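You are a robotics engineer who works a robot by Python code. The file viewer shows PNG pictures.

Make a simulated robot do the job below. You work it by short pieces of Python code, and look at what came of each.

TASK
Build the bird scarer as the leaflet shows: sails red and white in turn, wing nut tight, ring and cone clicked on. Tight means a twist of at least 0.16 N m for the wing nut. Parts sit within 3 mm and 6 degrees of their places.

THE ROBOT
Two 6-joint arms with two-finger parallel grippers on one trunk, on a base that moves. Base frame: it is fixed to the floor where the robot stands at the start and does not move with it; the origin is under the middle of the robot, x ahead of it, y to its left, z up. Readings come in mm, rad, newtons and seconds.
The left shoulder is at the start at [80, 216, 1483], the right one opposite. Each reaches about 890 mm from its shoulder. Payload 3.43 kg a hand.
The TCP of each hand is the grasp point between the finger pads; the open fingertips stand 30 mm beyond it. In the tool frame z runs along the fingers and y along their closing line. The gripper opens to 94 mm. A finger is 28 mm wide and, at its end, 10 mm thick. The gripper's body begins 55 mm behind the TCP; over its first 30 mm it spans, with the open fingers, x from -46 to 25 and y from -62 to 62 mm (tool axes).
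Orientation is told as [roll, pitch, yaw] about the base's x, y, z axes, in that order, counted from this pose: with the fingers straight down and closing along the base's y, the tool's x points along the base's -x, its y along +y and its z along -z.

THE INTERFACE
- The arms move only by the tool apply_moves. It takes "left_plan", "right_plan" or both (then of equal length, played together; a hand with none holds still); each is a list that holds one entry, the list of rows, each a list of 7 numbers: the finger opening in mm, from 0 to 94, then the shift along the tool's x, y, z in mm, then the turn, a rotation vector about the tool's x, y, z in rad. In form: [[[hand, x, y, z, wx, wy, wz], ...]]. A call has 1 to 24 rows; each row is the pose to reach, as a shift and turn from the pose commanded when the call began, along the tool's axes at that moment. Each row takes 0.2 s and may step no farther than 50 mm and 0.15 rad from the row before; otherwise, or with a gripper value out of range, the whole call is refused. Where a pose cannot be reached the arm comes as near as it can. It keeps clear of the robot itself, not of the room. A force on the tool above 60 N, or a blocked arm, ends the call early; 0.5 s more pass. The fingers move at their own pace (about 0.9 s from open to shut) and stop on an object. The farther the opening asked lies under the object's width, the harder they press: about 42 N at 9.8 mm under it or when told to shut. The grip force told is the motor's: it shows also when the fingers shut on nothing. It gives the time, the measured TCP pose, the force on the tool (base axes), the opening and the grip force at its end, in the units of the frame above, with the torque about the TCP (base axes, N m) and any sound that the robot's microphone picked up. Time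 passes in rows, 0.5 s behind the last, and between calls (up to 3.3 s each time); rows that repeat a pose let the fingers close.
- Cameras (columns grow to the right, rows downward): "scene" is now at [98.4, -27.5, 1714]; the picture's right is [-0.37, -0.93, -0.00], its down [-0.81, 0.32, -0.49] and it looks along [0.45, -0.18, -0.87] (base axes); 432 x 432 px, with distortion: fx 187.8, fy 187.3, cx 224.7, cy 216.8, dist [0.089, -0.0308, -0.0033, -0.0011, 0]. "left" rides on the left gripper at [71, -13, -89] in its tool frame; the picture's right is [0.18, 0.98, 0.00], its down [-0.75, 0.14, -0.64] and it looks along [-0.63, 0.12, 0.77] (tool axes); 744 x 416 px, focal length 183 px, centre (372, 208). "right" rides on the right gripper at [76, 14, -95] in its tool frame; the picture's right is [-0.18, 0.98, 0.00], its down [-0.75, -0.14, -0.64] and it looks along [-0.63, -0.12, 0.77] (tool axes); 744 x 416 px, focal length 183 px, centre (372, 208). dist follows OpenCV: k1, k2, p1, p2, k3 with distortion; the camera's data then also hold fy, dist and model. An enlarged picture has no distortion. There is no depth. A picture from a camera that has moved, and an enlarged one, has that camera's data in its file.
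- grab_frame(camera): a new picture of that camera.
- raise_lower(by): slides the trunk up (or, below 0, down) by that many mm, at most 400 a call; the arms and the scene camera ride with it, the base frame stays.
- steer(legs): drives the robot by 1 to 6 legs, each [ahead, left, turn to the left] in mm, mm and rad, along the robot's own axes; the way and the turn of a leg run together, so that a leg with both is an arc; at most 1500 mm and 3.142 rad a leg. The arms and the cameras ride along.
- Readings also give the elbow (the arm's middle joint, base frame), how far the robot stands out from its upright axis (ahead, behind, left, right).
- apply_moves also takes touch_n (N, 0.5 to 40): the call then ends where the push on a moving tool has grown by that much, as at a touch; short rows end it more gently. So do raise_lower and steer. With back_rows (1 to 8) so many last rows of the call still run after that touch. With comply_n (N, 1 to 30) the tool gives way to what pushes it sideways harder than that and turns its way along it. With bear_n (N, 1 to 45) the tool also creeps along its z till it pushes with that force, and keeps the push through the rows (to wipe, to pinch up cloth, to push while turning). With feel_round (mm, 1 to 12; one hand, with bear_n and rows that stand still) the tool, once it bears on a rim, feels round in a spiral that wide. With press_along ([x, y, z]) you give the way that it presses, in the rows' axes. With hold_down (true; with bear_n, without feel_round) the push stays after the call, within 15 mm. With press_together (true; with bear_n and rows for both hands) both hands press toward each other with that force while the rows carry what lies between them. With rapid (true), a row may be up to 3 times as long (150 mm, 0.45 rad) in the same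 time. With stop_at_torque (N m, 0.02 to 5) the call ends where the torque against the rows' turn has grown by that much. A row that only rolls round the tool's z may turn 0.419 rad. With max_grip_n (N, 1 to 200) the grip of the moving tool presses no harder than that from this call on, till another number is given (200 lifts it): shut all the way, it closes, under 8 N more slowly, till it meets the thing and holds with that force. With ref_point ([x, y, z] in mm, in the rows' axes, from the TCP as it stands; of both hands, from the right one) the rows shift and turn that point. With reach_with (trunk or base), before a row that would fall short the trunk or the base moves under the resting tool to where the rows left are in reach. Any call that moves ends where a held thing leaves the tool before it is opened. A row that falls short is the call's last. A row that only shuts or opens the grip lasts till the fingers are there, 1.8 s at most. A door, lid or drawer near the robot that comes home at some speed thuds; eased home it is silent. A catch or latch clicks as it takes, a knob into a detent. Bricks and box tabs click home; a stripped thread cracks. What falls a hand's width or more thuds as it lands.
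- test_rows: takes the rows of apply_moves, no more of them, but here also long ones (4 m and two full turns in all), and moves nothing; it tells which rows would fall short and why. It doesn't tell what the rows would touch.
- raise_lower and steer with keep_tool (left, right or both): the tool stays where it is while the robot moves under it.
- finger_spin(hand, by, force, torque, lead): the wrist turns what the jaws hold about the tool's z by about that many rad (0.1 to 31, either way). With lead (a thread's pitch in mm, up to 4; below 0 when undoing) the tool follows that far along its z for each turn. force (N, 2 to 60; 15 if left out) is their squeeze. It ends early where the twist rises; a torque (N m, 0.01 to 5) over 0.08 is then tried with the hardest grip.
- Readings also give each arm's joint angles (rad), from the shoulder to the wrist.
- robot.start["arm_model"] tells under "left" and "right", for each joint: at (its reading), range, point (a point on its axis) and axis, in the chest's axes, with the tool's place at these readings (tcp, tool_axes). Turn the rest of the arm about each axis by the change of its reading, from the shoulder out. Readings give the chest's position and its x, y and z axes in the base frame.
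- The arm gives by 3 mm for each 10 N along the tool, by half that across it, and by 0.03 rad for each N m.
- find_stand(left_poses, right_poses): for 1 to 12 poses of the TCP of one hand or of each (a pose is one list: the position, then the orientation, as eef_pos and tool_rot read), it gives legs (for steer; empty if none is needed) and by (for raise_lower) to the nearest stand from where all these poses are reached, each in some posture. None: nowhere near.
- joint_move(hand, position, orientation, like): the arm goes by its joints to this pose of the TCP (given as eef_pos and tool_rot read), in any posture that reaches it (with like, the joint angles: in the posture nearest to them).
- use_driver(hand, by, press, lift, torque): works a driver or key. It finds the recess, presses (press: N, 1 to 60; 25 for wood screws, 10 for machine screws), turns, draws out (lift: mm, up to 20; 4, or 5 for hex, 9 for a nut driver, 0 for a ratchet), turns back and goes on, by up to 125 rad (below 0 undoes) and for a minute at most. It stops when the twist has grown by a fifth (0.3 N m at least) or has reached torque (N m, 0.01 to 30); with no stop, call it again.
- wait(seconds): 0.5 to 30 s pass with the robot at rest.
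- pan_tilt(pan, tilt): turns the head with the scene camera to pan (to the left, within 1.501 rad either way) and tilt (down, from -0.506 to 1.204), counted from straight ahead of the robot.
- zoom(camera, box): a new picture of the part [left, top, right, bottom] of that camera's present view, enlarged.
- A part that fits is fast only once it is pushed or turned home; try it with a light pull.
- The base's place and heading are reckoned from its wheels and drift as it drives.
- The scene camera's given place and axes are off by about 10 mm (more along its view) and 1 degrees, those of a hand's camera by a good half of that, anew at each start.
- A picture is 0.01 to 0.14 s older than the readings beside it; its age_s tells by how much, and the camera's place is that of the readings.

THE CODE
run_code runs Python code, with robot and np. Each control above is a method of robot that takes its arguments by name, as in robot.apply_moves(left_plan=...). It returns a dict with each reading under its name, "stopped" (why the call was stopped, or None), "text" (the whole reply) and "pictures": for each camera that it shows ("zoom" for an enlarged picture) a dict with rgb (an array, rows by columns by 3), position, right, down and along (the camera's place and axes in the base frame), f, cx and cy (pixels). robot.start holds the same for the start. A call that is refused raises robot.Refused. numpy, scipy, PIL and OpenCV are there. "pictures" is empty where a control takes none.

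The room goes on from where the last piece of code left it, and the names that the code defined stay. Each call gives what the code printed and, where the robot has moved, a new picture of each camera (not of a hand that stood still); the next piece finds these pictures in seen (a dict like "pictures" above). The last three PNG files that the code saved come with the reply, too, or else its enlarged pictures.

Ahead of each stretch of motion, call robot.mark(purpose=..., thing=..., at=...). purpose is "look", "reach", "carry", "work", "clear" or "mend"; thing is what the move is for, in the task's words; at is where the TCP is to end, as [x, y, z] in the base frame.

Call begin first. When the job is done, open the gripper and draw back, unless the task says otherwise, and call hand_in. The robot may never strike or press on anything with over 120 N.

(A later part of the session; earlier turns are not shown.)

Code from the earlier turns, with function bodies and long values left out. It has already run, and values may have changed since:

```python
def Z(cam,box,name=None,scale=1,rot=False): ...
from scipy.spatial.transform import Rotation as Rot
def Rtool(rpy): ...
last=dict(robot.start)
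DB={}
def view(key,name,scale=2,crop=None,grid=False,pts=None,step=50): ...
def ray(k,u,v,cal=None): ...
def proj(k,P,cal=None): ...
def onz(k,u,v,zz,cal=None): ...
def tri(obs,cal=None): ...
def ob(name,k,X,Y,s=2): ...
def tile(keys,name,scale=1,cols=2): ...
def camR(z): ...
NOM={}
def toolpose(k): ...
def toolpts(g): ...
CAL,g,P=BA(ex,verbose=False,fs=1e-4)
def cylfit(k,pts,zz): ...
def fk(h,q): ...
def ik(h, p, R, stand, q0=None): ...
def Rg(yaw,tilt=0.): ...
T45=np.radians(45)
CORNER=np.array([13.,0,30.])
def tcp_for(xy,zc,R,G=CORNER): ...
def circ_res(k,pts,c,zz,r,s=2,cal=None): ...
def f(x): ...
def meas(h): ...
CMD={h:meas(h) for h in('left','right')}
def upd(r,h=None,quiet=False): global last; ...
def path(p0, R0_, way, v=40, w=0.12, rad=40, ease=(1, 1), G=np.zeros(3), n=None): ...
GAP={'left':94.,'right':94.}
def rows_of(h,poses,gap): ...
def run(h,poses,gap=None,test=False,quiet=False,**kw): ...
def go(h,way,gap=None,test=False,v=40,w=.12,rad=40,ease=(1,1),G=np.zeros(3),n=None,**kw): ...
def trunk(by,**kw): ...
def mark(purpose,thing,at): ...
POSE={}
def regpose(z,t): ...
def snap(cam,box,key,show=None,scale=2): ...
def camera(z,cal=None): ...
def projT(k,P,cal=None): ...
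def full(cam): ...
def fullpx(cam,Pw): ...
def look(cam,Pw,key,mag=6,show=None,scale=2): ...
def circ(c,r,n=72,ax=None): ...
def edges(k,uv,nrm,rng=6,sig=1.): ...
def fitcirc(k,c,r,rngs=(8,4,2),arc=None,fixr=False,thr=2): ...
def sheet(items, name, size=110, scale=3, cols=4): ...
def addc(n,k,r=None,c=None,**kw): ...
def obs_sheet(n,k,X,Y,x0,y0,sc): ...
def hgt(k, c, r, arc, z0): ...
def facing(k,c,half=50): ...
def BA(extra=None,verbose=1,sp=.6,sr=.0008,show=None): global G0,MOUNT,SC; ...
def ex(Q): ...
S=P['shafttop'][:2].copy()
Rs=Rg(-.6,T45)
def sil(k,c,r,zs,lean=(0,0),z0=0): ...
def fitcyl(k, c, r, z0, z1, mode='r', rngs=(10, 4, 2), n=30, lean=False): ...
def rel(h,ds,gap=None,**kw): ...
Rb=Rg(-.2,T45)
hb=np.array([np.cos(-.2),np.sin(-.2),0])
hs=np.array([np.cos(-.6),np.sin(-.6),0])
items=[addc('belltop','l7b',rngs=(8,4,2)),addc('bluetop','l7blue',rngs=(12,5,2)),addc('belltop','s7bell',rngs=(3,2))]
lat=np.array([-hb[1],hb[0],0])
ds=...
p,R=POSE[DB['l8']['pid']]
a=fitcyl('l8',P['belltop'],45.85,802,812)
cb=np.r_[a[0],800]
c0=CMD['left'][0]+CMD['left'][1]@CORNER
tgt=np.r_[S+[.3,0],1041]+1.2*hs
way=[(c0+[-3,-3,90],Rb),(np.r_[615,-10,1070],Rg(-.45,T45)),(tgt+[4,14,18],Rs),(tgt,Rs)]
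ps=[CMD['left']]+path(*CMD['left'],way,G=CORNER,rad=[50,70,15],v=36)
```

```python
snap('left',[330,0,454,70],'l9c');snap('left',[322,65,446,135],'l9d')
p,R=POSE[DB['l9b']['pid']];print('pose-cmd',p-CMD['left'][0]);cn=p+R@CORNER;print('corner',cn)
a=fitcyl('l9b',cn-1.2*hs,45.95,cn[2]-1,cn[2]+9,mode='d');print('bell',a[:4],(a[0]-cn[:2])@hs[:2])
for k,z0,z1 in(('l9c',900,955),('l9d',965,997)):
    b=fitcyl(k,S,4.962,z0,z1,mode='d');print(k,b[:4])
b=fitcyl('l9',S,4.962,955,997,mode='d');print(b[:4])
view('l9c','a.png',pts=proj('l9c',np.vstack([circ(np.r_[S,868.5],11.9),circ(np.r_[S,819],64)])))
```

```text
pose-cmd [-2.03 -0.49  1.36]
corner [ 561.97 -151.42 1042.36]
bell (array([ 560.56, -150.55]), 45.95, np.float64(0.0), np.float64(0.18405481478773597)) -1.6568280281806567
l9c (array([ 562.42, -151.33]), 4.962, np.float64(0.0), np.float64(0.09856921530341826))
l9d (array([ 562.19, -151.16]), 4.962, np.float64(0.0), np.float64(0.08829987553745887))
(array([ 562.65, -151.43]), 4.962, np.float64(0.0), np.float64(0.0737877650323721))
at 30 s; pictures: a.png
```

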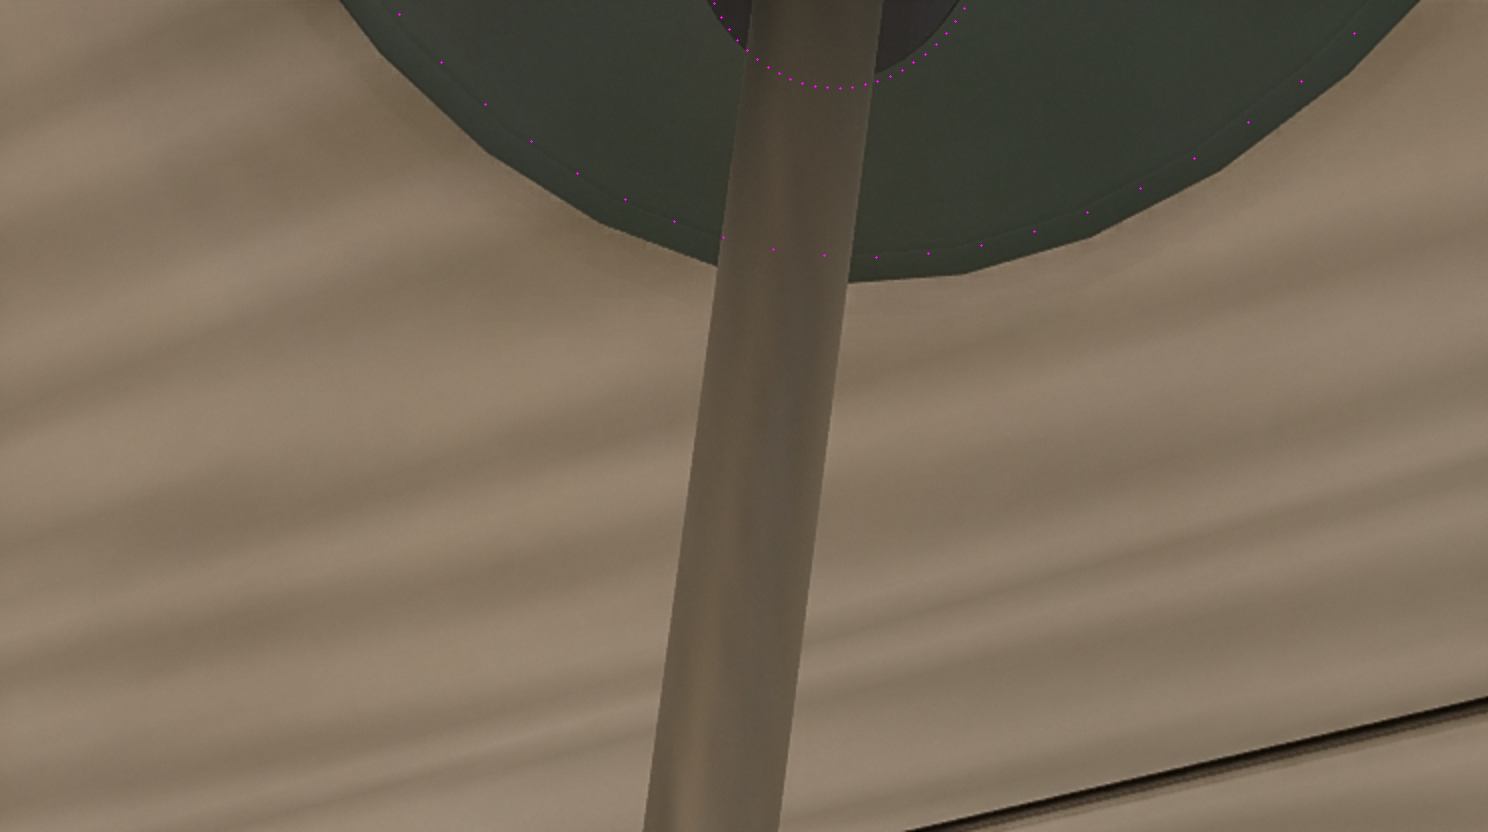

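```python
rel('left',[[.6,-.3,-5]]+[[.7,-.3,z] for z in(-15,-25,-35,-45,-55,-65,-75)],gap=78,touch_n=6);
snap('left',[290,60,470,245],'l10','a.png')
p,R=POSE[DB['l10']['pid']];cn=p+R@CORNER;print('corner',cn,p-CMD['left'][0])
print(fitcyl('l10',S,4.962,890,935,mode='d')[:4],fitcyl('l10',cn-1.2*hs,45.95,cn[2]-1,cn[2]+9,mode='d')[:4])
```

```text
t 33.2 stopped: None
  left [554.4, -144.6, 995.9] [-0.002, -0.787, -0.597] F [0.1, -0.8, -0.2] T [-0.05, 0.01, 0.01] gap 91.3 42.0 q [-0.665, 0.29, 0.0, 1.635, -0.051, -1.14, 0.07]
  chest [0.1, -0.4, 1402.3] [-1.1, 2.6, 0.0]
  > left joints allow a turn about the tool's z of: [2.967, -2.793]
  meas-cmd [-0.38 -0.18 -0.51] [-0.12 -0.03  0.09]
corner [ 564.1  -151.24  965.98] [-0.62  0.01 -0.04]
(array([ 563.52, -150.98]), 4.962, np.float64(0.0), np.float64(0.06495993221672544)) (array([ 562.92, -150.44]), 45.95, np.float64(0.0), np.float64(0.17501342367289968))
at 33 s; pictures: scene, left, a.png
```

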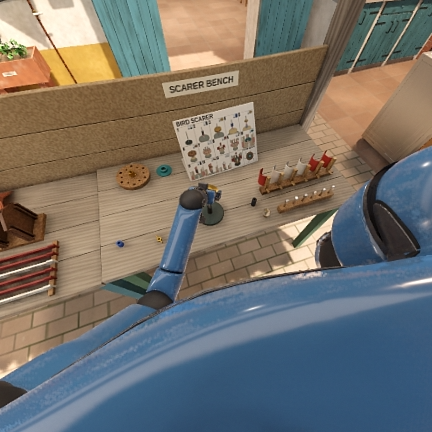

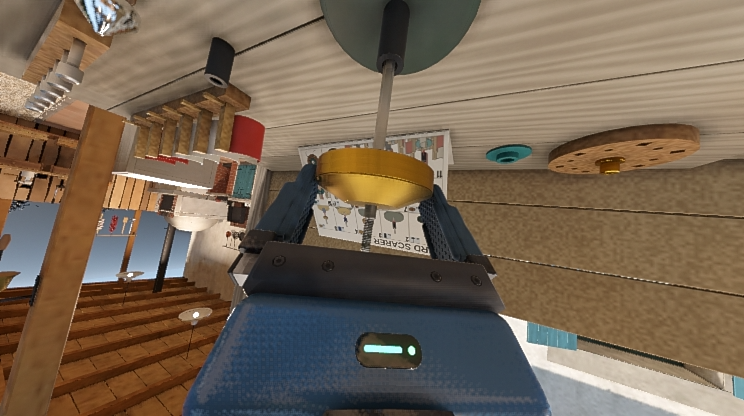

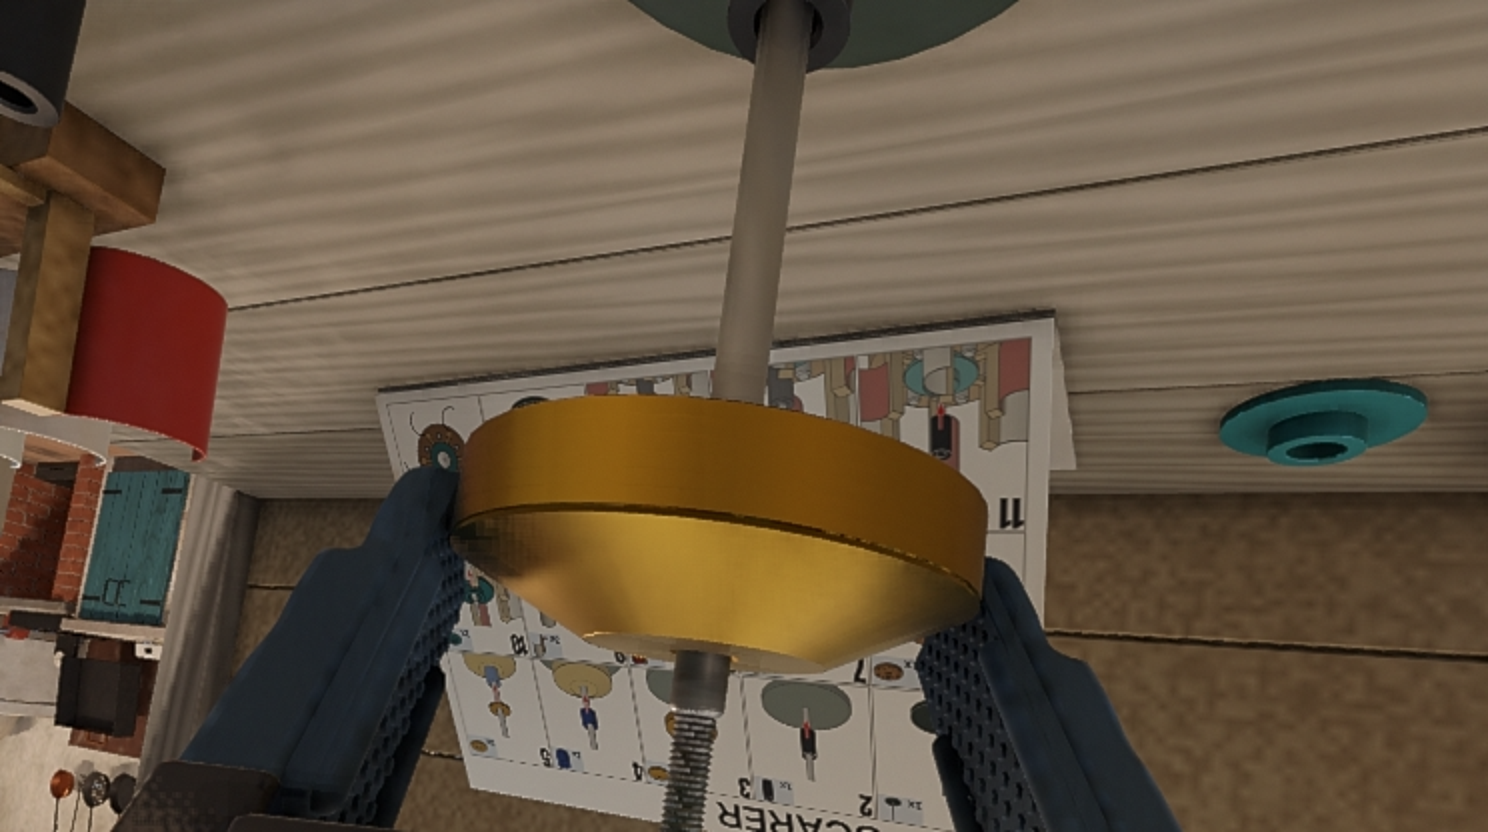

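```python
rel('left',[[0,0,z] for z in list(np.linspace(-10,-110,11))+[-114,-117,-119,-121,-122.5]],gap=78,touch_n=4);
p,R=meas('left');print('corner',p+R@CORNER)
snap('left',[270,80,490,245],'l11','a.png')
```

```text
t 38.9 stopped: stopped in row 15 (left hand): the force on the tool changed by as much as was asked; the commanded pose now lies on the row's line, as far along as the tool got
  left [555.8, -144.4, 876.7] [-0.002, -0.785, -0.597] F [-2.1, -3.3, -2.9] T [-0.04, 0.04, -0.02] gap 91.3 42.3 q [-0.663, 0.274, 0.0, 1.286, -0.063, -0.777, 0.091]
  chest [0.3, -0.8, 1402.9] [-1.1, 2.6, 0.0]
  > left joints allow a turn about the tool's z of: [2.967, -2.793]
  > stopped in row 15 (left hand): the force on the tool changed by as much as was asked; the commanded pose now lies on the row's line, as far along as the tool got
corner [ 565.7  -151.2   846.29]
at 39 s; pictures: scene, left, a.png
```

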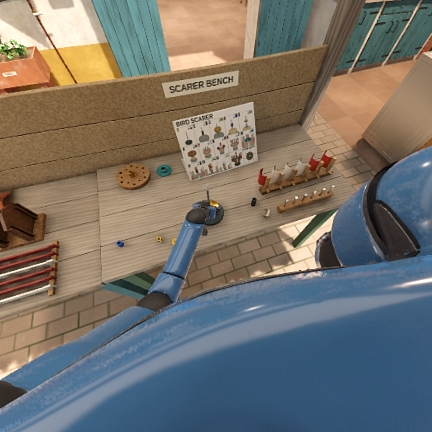

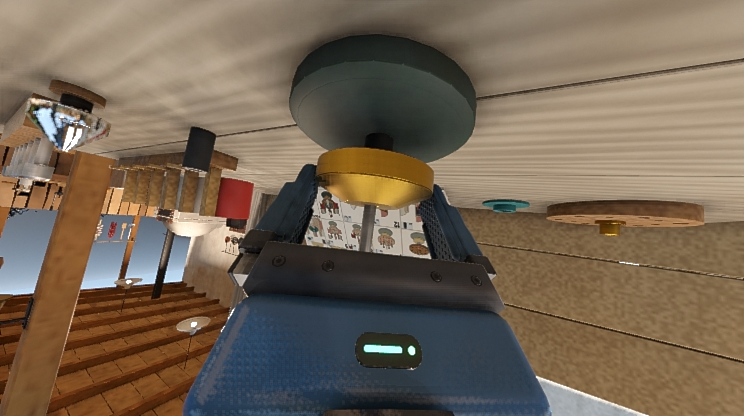

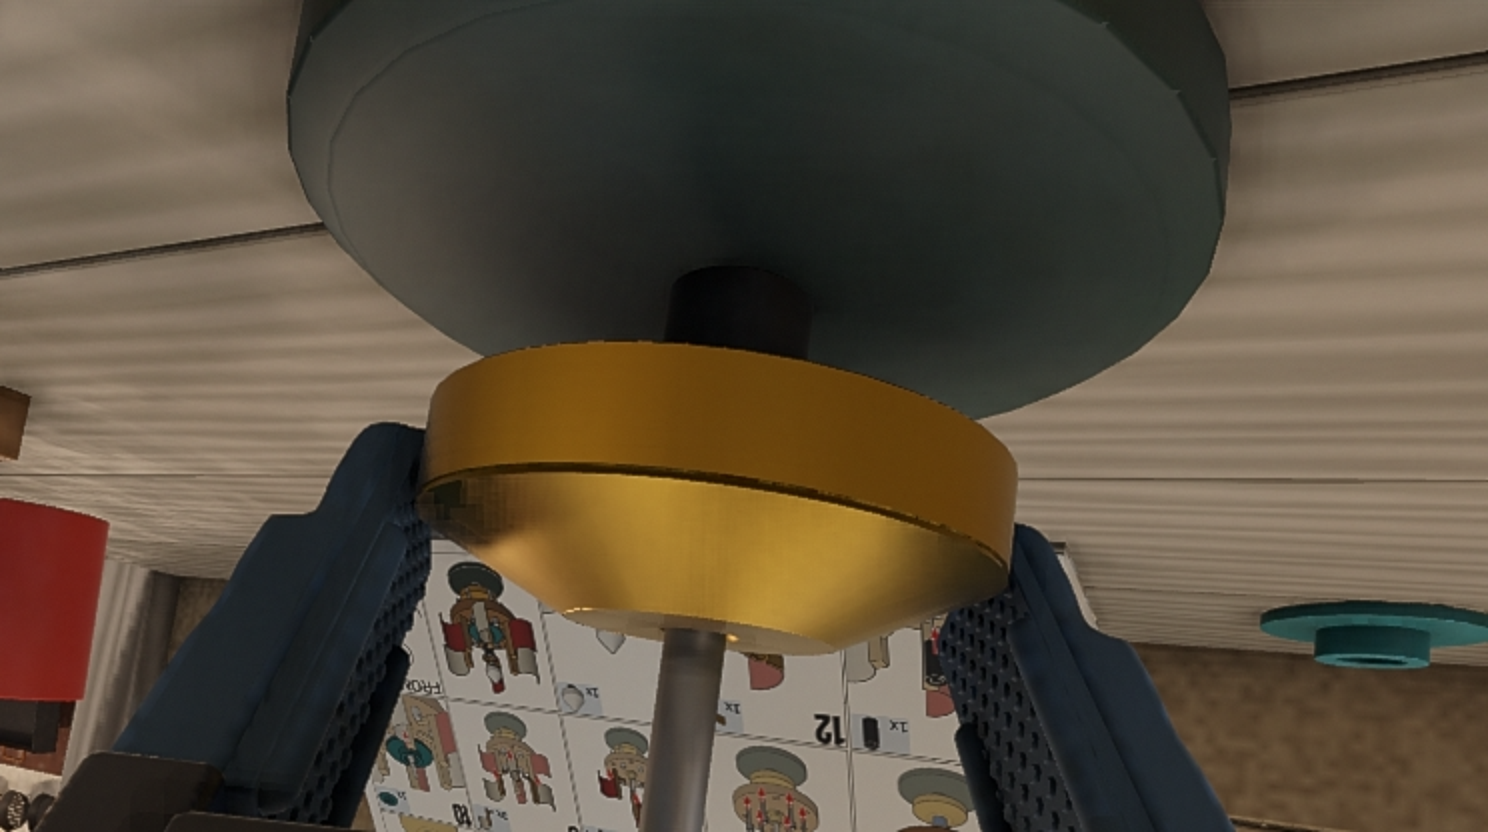

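```python
def run(h,poses,gap=None,test=False,quiet=False,**kw):
    if gap is None: gap=GAP[h]
    rows=rows_of(h,poses,gap)
    if test:
        r=robot.test_rows(**{h+'_plan':[rows]});print(len(rows),'rows:',r['text']);return r
    start=CMD[h]
    r=upd(robot.apply_moves(**{h+'_plan':[rows]},**kw),h,quiet)
    GAP[h]=rows[-1][0];p,R=meas(h)
    if h in r['pictures']:
        p=(p+np.array(r['pictures'][h]['position'])-R@NOM[h][0])/2
    if r['stopped'] and "row's line" in r['text'] and not kw.get('back_rows'):
        Q=[start]+list(poses);best=None
        for (a,Ra),(b,Rb_) in zip(Q[:-1],Q[1:]):
            u=np.clip((p-a)@(b-a)/((b-a)@(b-a)+1e-9),0,1);q=a+(b-a)*u;d=np.linalg.norm(q-p)
            if best is None or d<best[0]: best=(d,q,Rb_)
        CMD[h]=best[1:]
    elif r['stopped'] or kw.get('bear_n') or kw.get('comply_n'): CMD[h]=(p,R)
    else: CMD[h]=poses[-1]
    if not quiet: print('  meas-cmd',p-CMD[h][0],np.degrees(Rot.from_matrix(R@CMD[h][1].T).as_rotvec()))
    return r
pc=tgt+[.7,-.3,0]-Rs@CORNER;pc[2]=(last['left_eef_pos'][2]+POSE[DB['l11']['pid']][0][2])/2;CMD['left']=(pc,Rs)
def hv(yaw): return np.array([np.cos(yaw),np.sin(yaw),0])
c0=CMD['left'][0]+Rs@CORNER
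Rbl=Rg(.05,T45);bl=np.r_[P['bluetop'][:2],0]
way=[(c0-hs*85+[0,0,22],Rs),(np.r_[500,130,885],Rg(-.2,T45)),(bl-hv(.05)*30+[0,0,826],Rbl)]
ps=[CMD['left']]+path(*CMD['left'],way,G=CORNER,rad=[32,80])
print(len(ps));run('left',ps,gap=94,test=True)
mark('clear','bell',c0-hs*60-Rs@CORNER)
n=len(ps);gp=np.interp(np.arange(n),[0,6,n-3,n],[94,94,50,50])
mark('reach','blue spacer',bl+[0,0,803.5]-Rbl@CORNER)
run('left',ps,gap=gp);
snap('left',[300,115,460,215],'l12','a.png')
look('scene',np.r_[S,900],'s12',mag=5,show='b.png')
```

```text
15
15 rows: every row is in reach
t 42.4 stopped: None
  left [519.7, 279.9, 860.2] [0.003, -0.79, 0.044] F [0.0, 0.2, -0.5] T [-0.02, 0.0, 0.02] gap 49.8 0.2 q [0.19, -0.15, 0.0, 1.728, 0.143, -0.798, -0.202]
  chest [0.2, -1.7, 1402.1] [-1.1, 2.6, 0.0]
  > left joints allow a turn about the tool's z of: [2.793, -3.142]
  meas-cmd [0.42 2.49 3.79] [ 0.13 -0.26 -0.22]
at 42 s; pictures: scene, left, a.png, b.png
```

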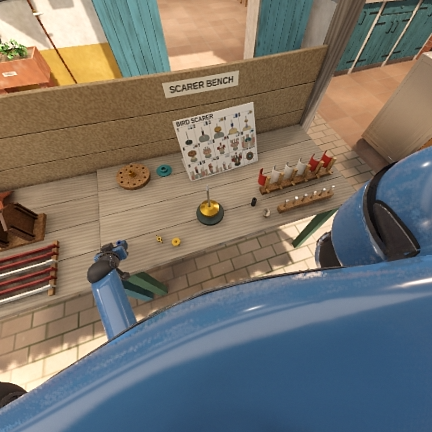

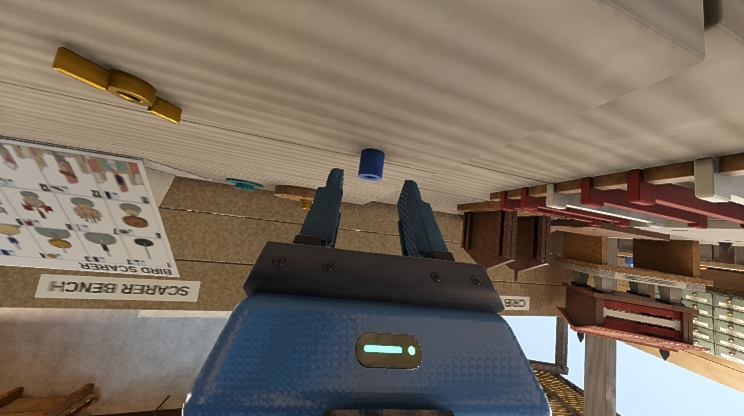

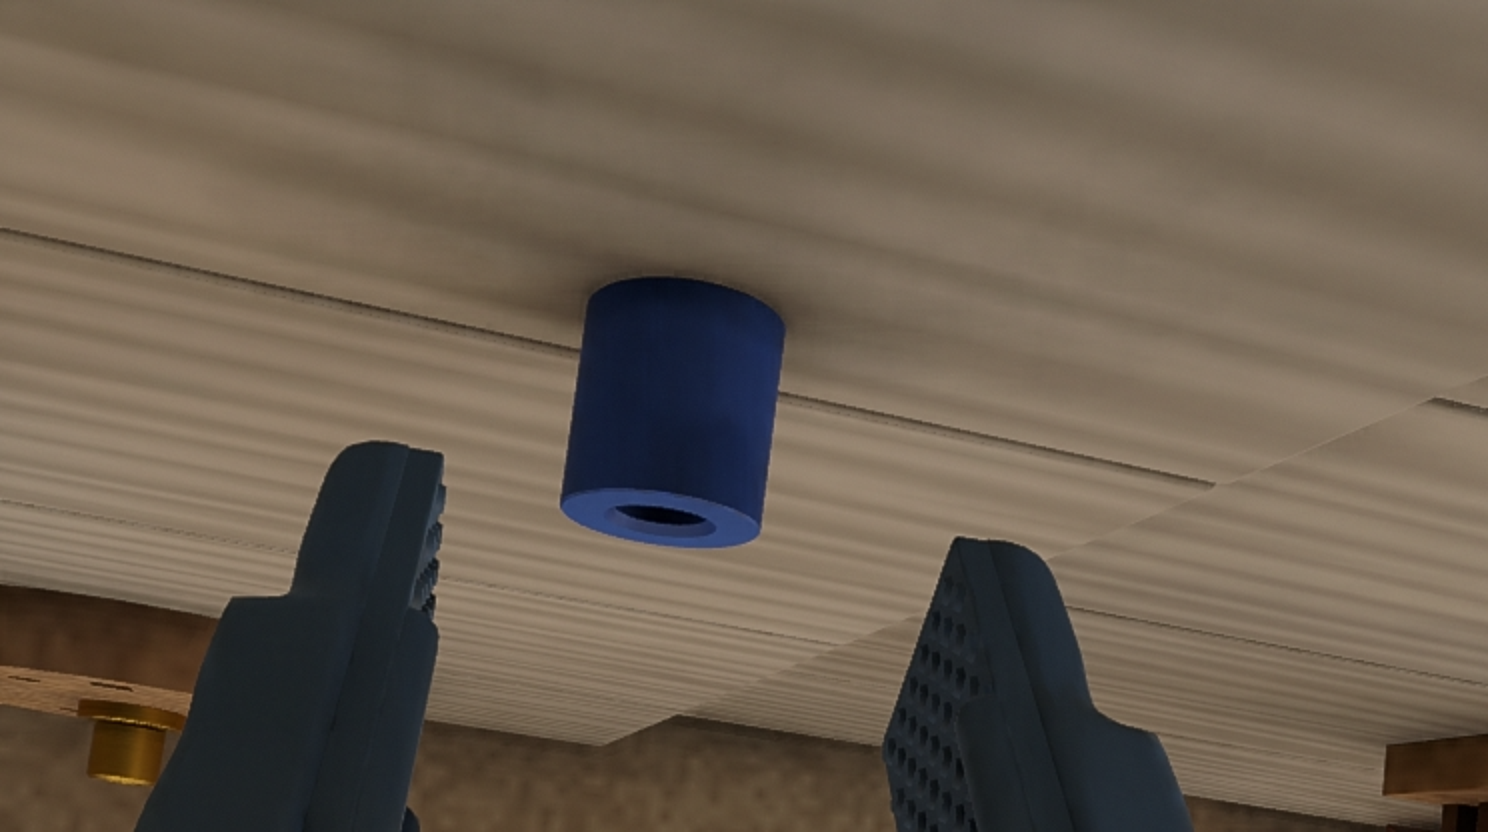

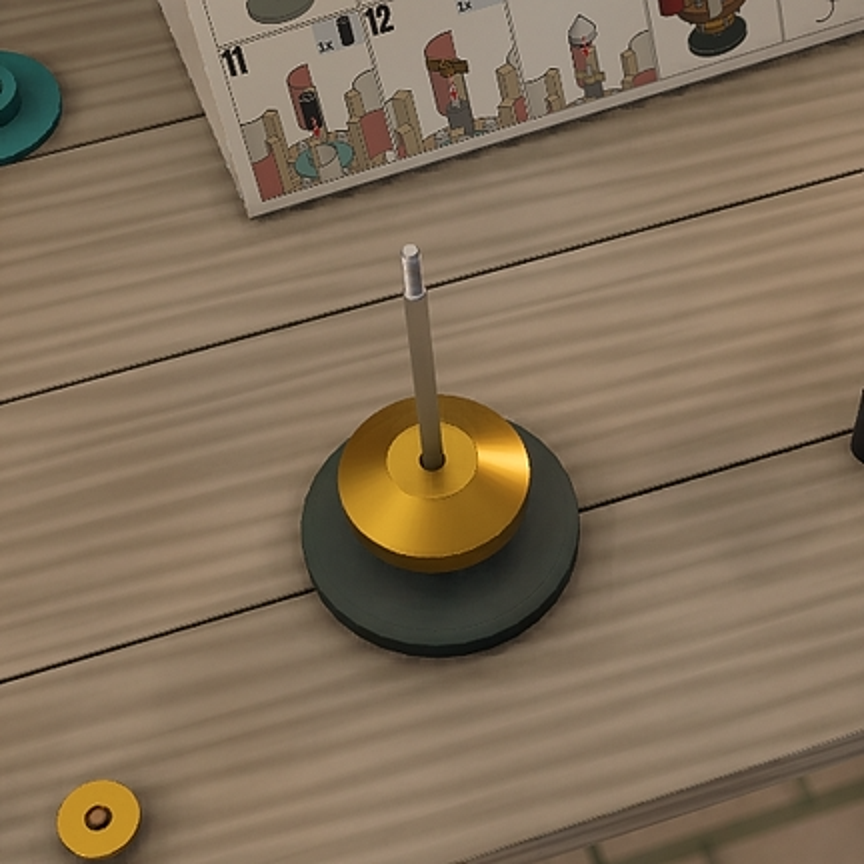

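```python
print(fitcirc('l12',P['bluetop'],11.85,rngs=(10,5,2)),fitcyl('l12',P['bluetop'],11.9,803,822)[:4])
print('shaft',onz('s12',410/2,250/2,1029.55),'bell top',fitcirc('s12',np.r_[S,872],21.8,rngs=(3,2)))
g=bl+[0,-.8,803.5]
ps=path(*CMD['left'],[(g,Rbl)],v=10,G=CORNER)
run('left',ps+[ps[-1]],gap=[50]*len(ps)+[12]);
snap('left',[312,140,436,210],'l13','a.png')
p,R=POSE[DB['l13']['pid']];cn=p+R@CORNER;a=fitcyl('l13',P['bluetop'],11.93,801,808,mode='d');print(cn,a[:4],(a[0]-cn[:2])@hv(.05)[:2])
```

```text
(array([560.51, 280.02, 825.1 ]), np.float64(12.06299101059902), np.float64(0.2918886192040817)) (array([561.18, 280.01]), np.float64(11.965229590897806), np.float64(0.0), np.float64(0.050488073015585375))
shaft [ 562.85 -150.71 1029.55] bell top (array([ 563.44, -150.38,  872.  ]), np.float64(21.508167574721163), np.float64(0.10500491191660871))
t 44.7 stopped: None
  left [550.2, 278.7, 835.7] [0.002, -0.79, 0.043] F [-0.2, -0.6, 0.1] T [0.0, -0.03, 0.04] gap 22.8 42.0 q [0.171, -0.061, 0.0, 1.566, 0.133, -0.721, -0.19]
  chest [0.4, -1.6, 1402.1] [-1.1, 2.6, 0.0]
  > left joints allow a turn about the tool's z of: [2.793, -3.142]
  meas-cmd [0.96 0.59 1.79] [ 0.09 -0.26 -0.32]
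[562.2  278.6  806.61] (array([561.31, 278.44]), 11.93, np.float64(0.0), np.float64(0.15651643346188993)) -0.894339718441704
at 45 s; pictures: scene, left, a.png
```

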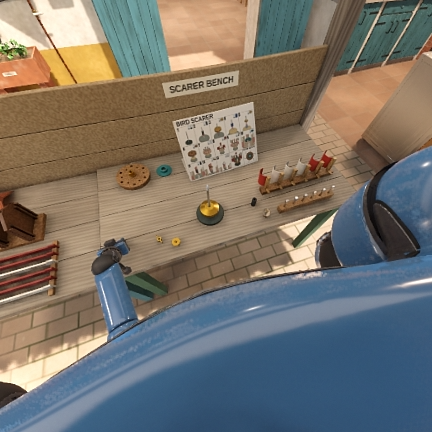

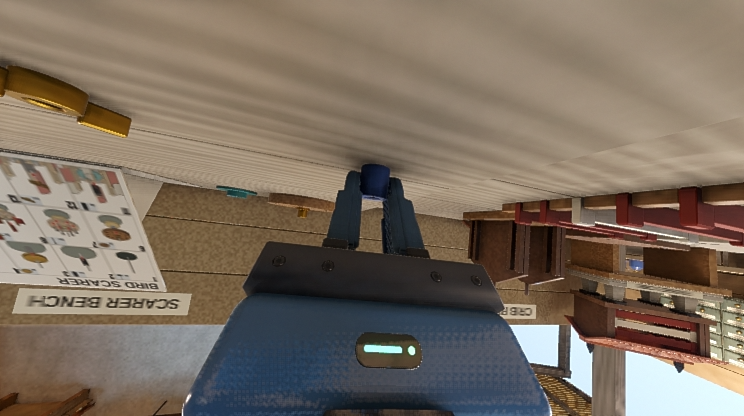

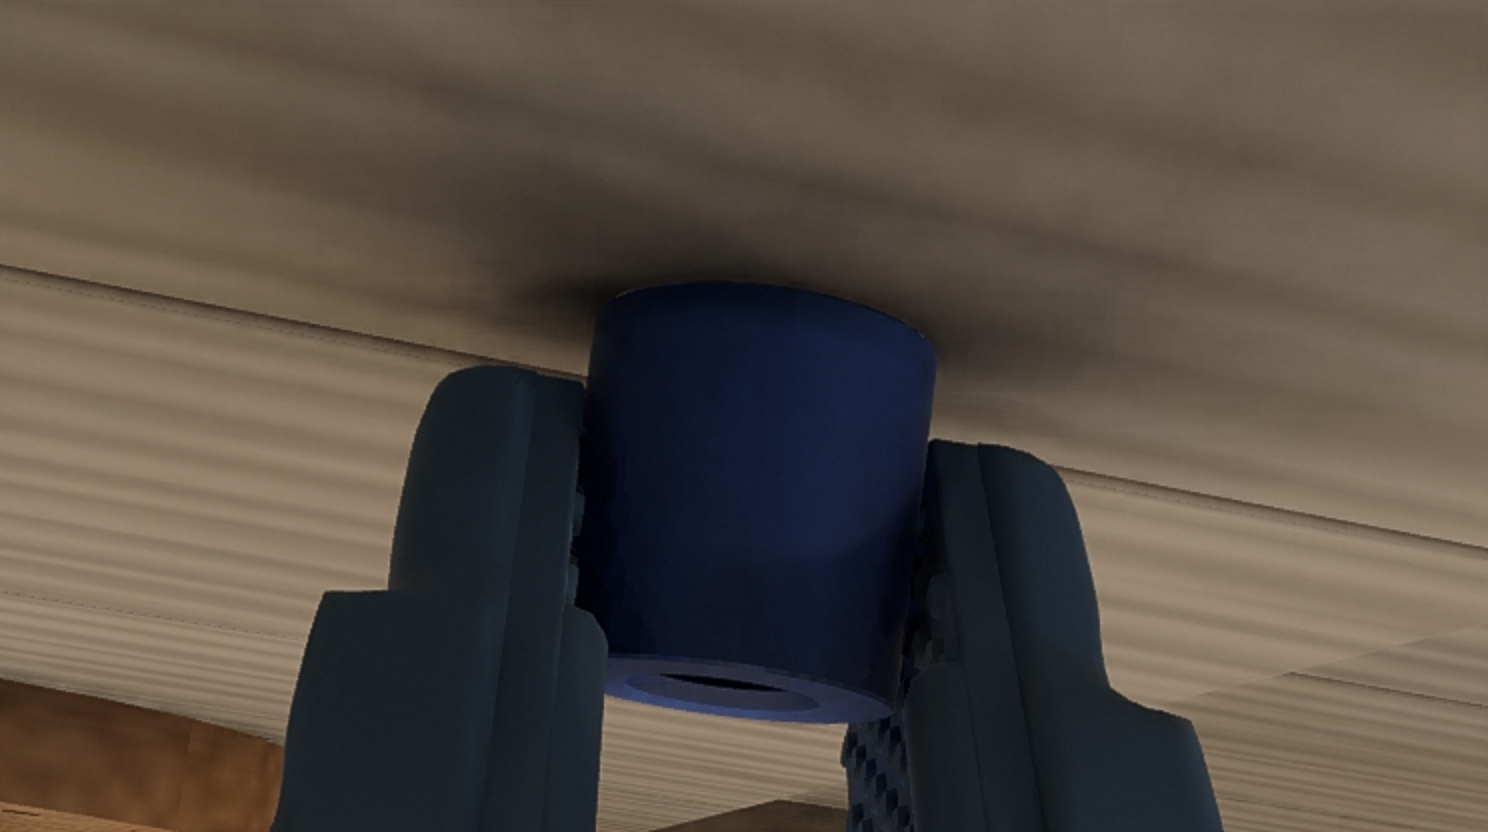

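```python
S=np.array([562.85,-150.6])
c0=CMD['left'][0]+CMD['left'][1]@CORNER
tgt=np.r_[S,1043]+.9*hs
way=[(c0+[2,-10,90],Rbl),(np.r_[565,-30,1070],Rg(-.45,T45)),(tgt+[0,14,16],Rs),(tgt,Rs)]
ps=path(*CMD['left'],way,G=CORNER,rad=[60,70,14],v=40)
ps=ps[:-1]+[((ps[-2][0]*.3+ps[-1][0]*.7),ps[-1][1]),ps[-1]]
mark('carry','blue spacer',np.r_[S,878]-Rs@CORNER)
print(len(ps));run('left',ps,gap=12);
def offs(key,r,z0,z1,back=1.,zs=(960,997)):
    snap('left',[316,135,440,205],key+'a');snap('left',[320,45,474,131],key+'b')
    p,R=POSE[DB[key+'a']['pid']];cn=p+R@CORNER
    a=fitcyl(key+'a',cn-back*hs,r,cn[2]+z0,cn[2]+z1,mode='d');b=fitcyl(key+'b',S,4.962,*zs,mode='d')
    print('corner',cn,'part',a[0],round(a[3],2),'shaft',b[0],round(b[3],2),'offset',b[0]-a[0])
    tile([key+'b',key+'a'],'a.png',cols=1)
    return b[0]-a[0]
offs('l14',11.93,-5,1)
```

```text
17
t 48.4 stopped: None
  left [554.1, -142.0, 1074.6] [0.004, -0.787, -0.599] F [-0.9, -0.1, -0.6] T [0.02, 0.03, 0.05] gap 22.8 42.0 q [-0.667, 0.361, 0.0, 1.789, -0.052, -1.363, 0.059]
  chest [0.5, -1.5, 1402.1] [-1.1, 2.6, 0.0]
  > left joints allow a turn about the tool's z of: [2.967, -2.967]
  meas-cmd [0.43 2.32 1.19] [ 0.08 -0.17  0.22]
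corner [ 563.61 -149.88 1044.91] part [ 562.69 -149.42] 0.08 shaft [ 563.4  -150.82] 0.08 offset [ 0.7  -1.41]
at 48 s; pictures: scene, left, a.png
```

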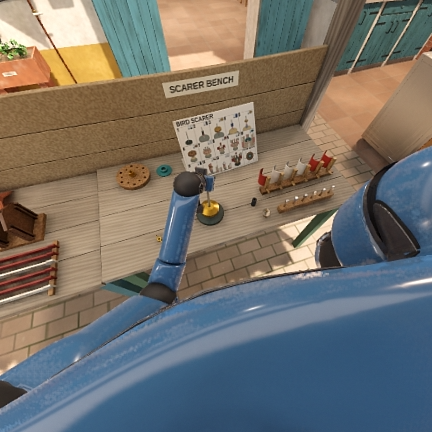

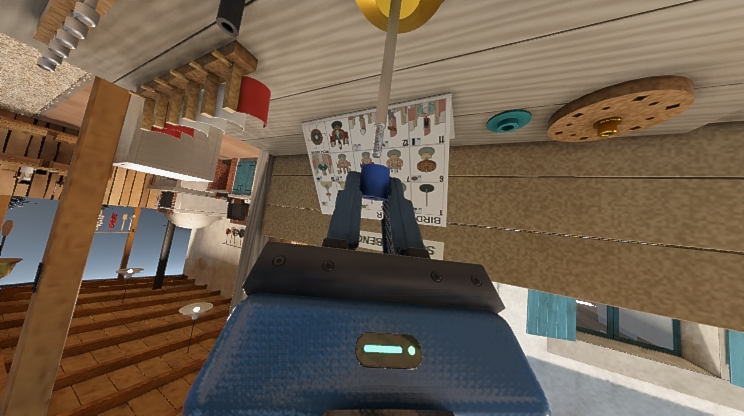

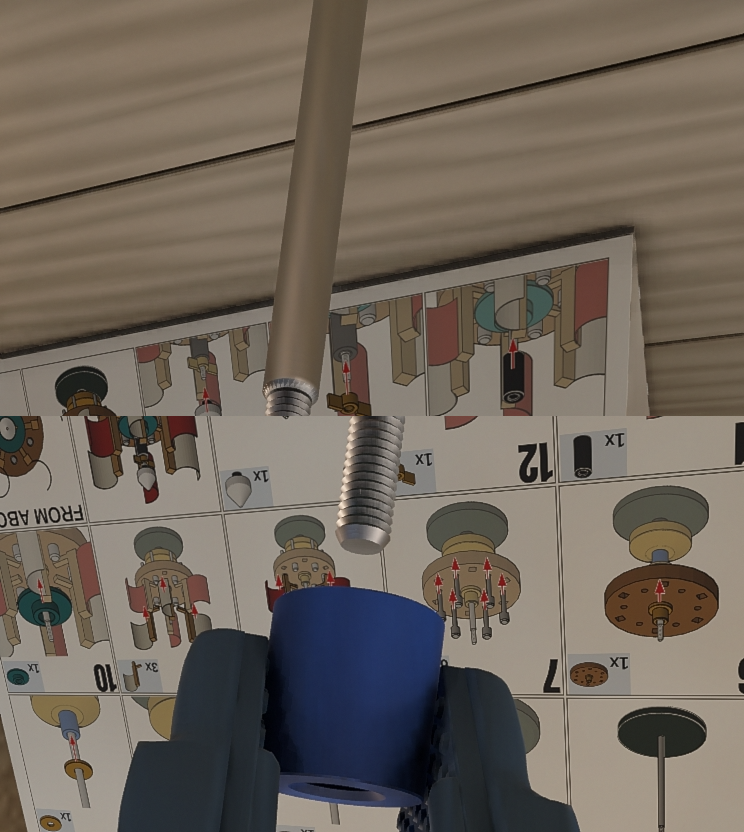

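```python
zs=[-4]+list(np.linspace(-12,-156,14))+[-161,-164,-166,-168]
rel('left',[[.5+.9*z/166,-1.35+.3*z/166,z] for z in zs],gap=12,touch_n=5);
p,R=meas('left');print('corner',p+R@CORNER)
snap('left',[290,110,470,230],'l15','a.png')
```

```text
t 51.0 stopped: stopped in row 6 (left hand): the force on the tool changed by as much as was asked; the commanded pose now lies on the row's line, as far along as the tool got
  left [553.1, -144.3, 1036.7] [0.008, -0.79, -0.598] F [-0.5, 0.3, 0.0] T [0.03, -0.04, 0.01] gap 22.8 42.2 q [-0.67, 0.321, 0.0, 1.716, -0.061, -1.248, 0.07]
  chest [0.3, -1.5, 1402.1] [-1.1, 2.6, 0.0]
  > left joints allow a turn about the tool's z of: [2.967, -2.793]
  > stopped in row 6 (left hand): the force on the tool changed by as much as was asked; the commanded pose now lies on the row's line, as far along as the tool got
  meas-cmd [-0.87  1.44  0.  ] [ 0.12 -0.4   0.44]
corner [ 563.28 -150.95 1006.35]
at 51 s; pictures: scene, left, a.png
```

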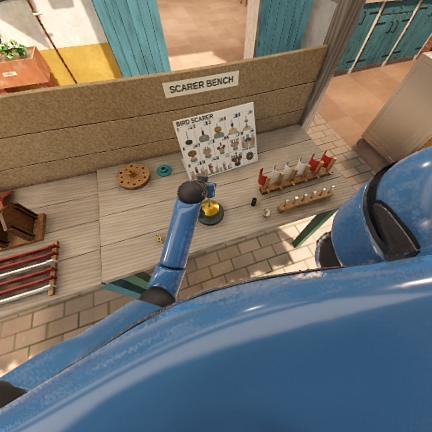

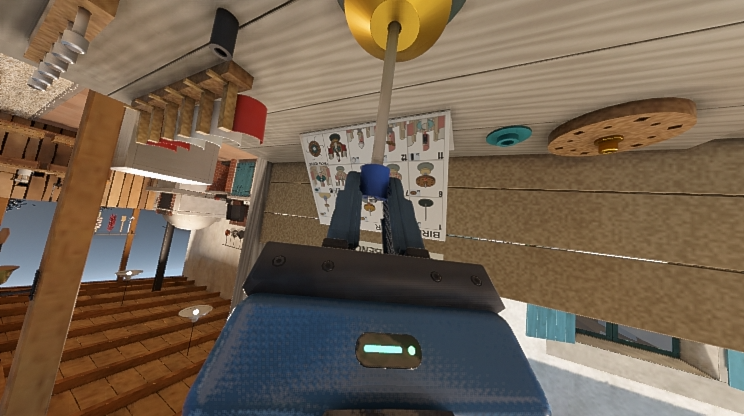

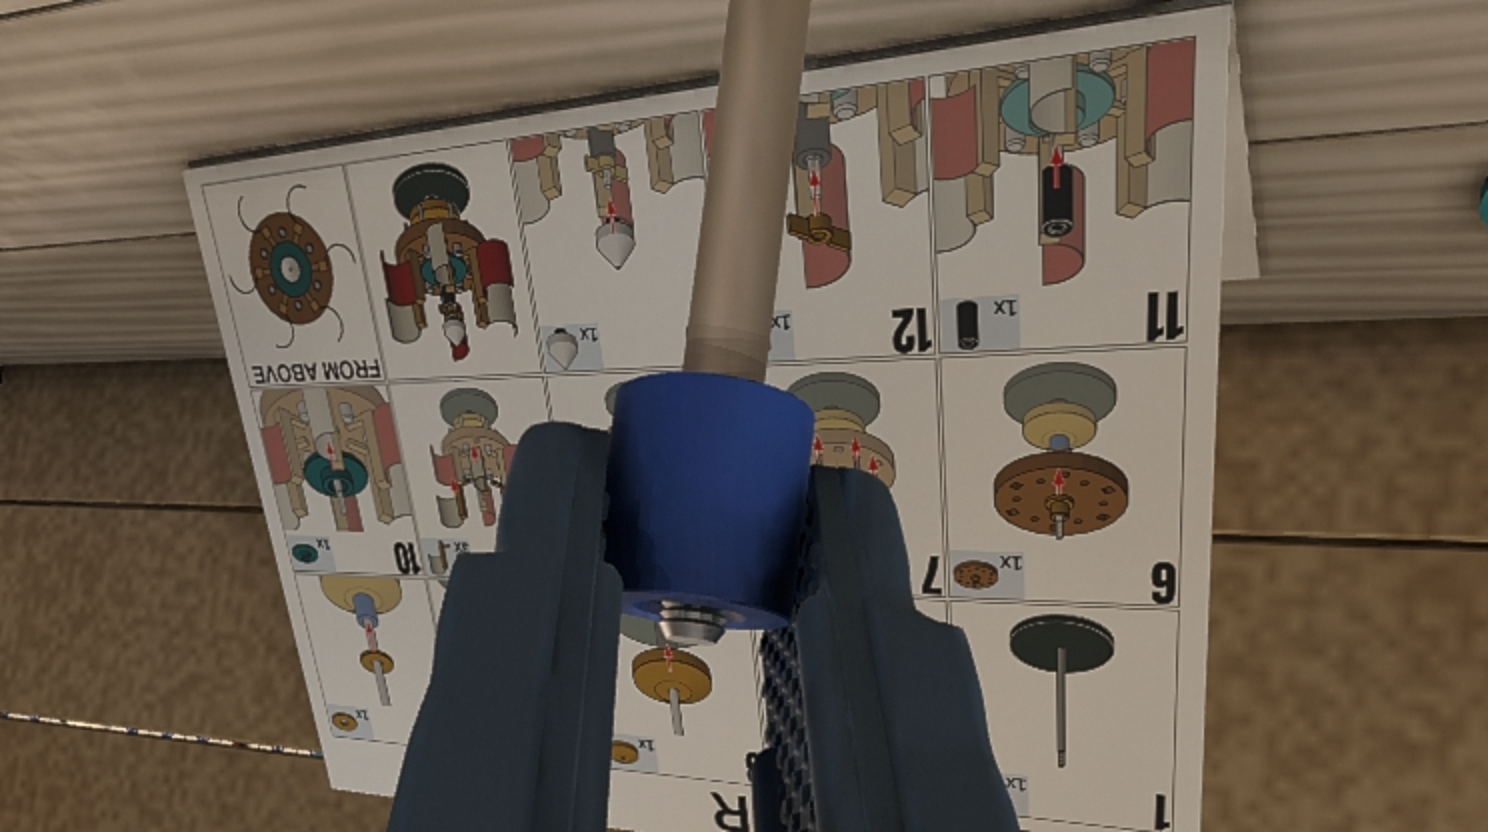

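```python
offs('l15',11.93,-5,1,zs=(925,985))
print(fitcyl('l15',S,4.962,950,990,mode='d')[:4])
snap('left',[340,0,464,70],'l15c')
k='l15c';c=fitcirc(k,np.r_[S,872],21.7,rngs=(10,4,2));print(c);view(k,'b.png',pts=proj(k,circ(*c[:2])))
```

```text
corner [ 563.79 -151.27 1005.98] part [ 563.03 -150.87] 0.14 shaft [ 562.95 -150.21] 0.09 offset [-0.08  0.65]
(array([ 563.02, -150.29]), 4.962, np.float64(0.0), np.float64(0.08233032751552721))
(array([ 563.43, -149.79,  872.  ]), np.float64(21.69735087767002), np.float64(0.13262451225884075))
at 51 s; pictures: a.png, b.png
```

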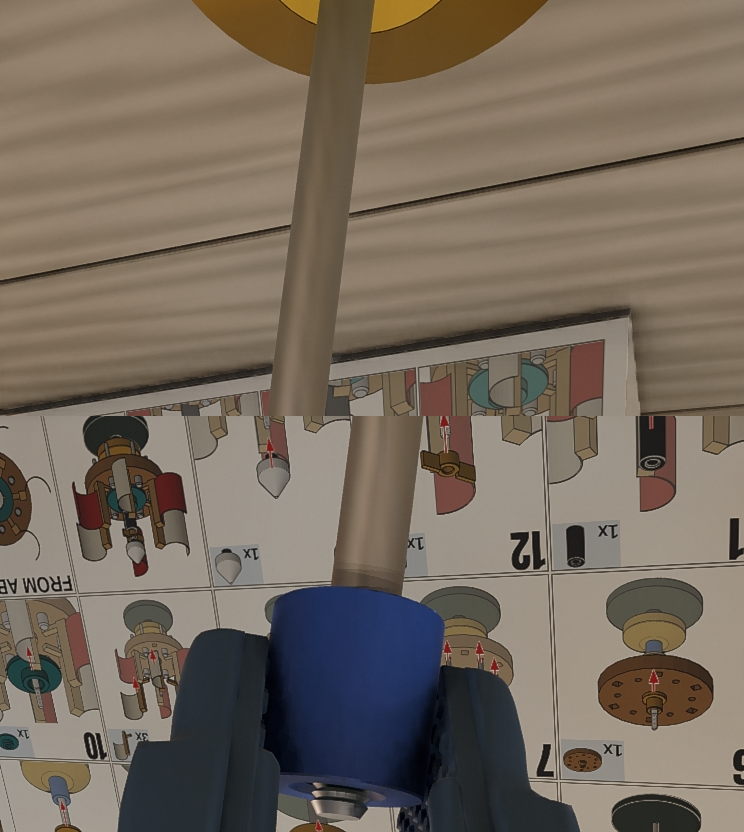

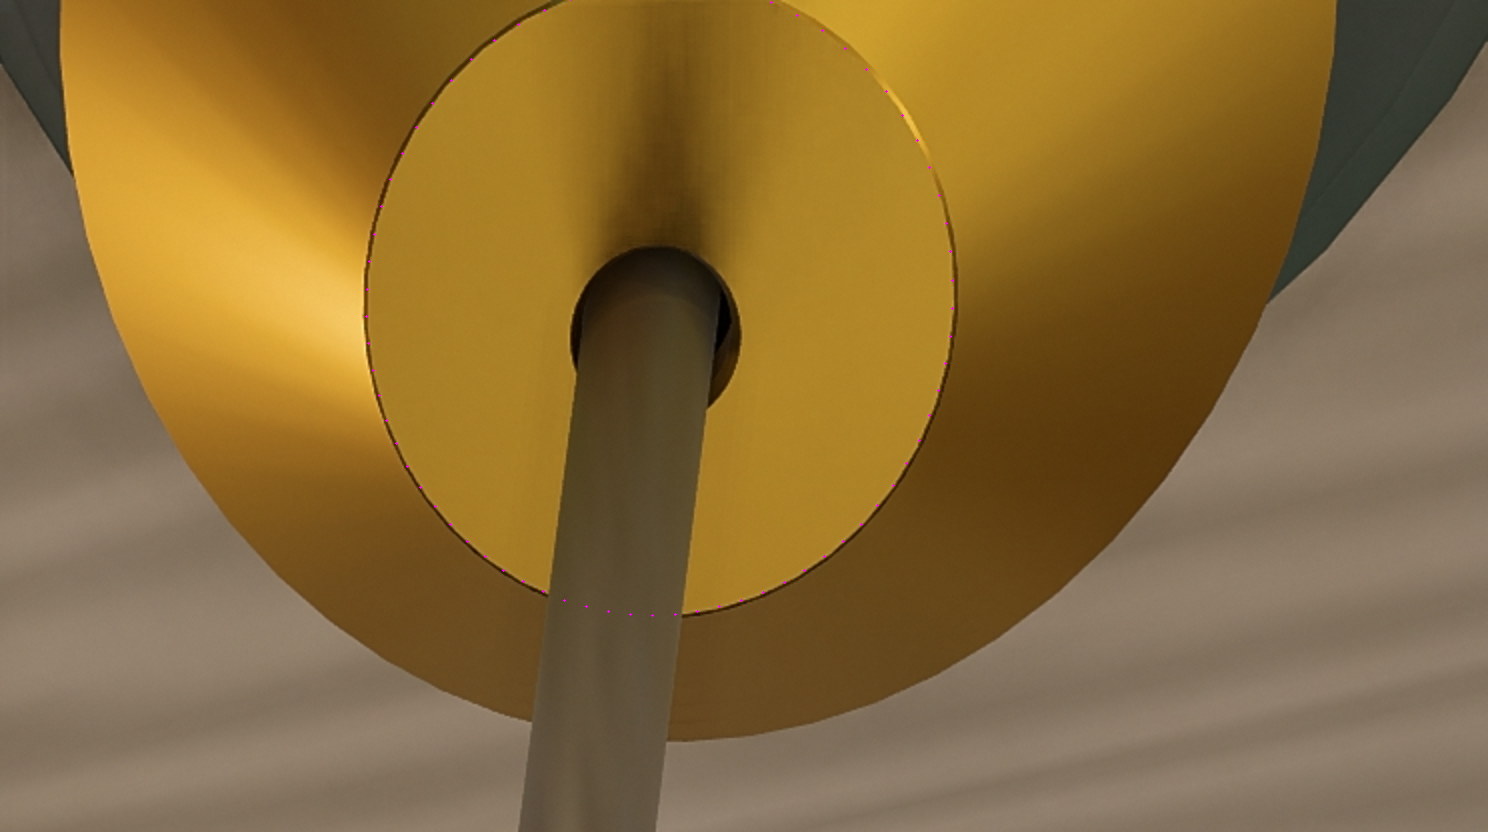

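```python
zs=[-1.5,-5]+list(np.linspace(-14,-118,11))+[-123,-126,-128,-129.5]
rel('left',[[-.1+.7*z/128,.75+.4*z/128,z] for z in zs],gap=12,touch_n=7);
p,R=meas('left');print('corner',p+R@CORNER)
snap('left',[290,110,470,230],'l16','a.png')
```

```text
t 57.0 stopped: None
  left [553.2, -144.8, 908.0] [0.005, -0.787, -0.605] F [1.8, 3.5, 2.0] T [0.04, -0.06, 0.04] gap 22.8 41.4 q [-0.668, 0.267, 0.0, 1.389, -0.065, -0.874, 0.086]
  chest [-0.2, 0.2, 1401.7] [-1.1, 2.6, 0.0]
  > left joints allow a turn about the tool's z of: [2.967, -2.793]
  meas-cmd [0.04 0.59 0.8 ] [ 0.11 -0.19 -0.08]
corner [ 563.21 -151.54  877.61]
at 57 s; pictures: scene, left, a.png
```

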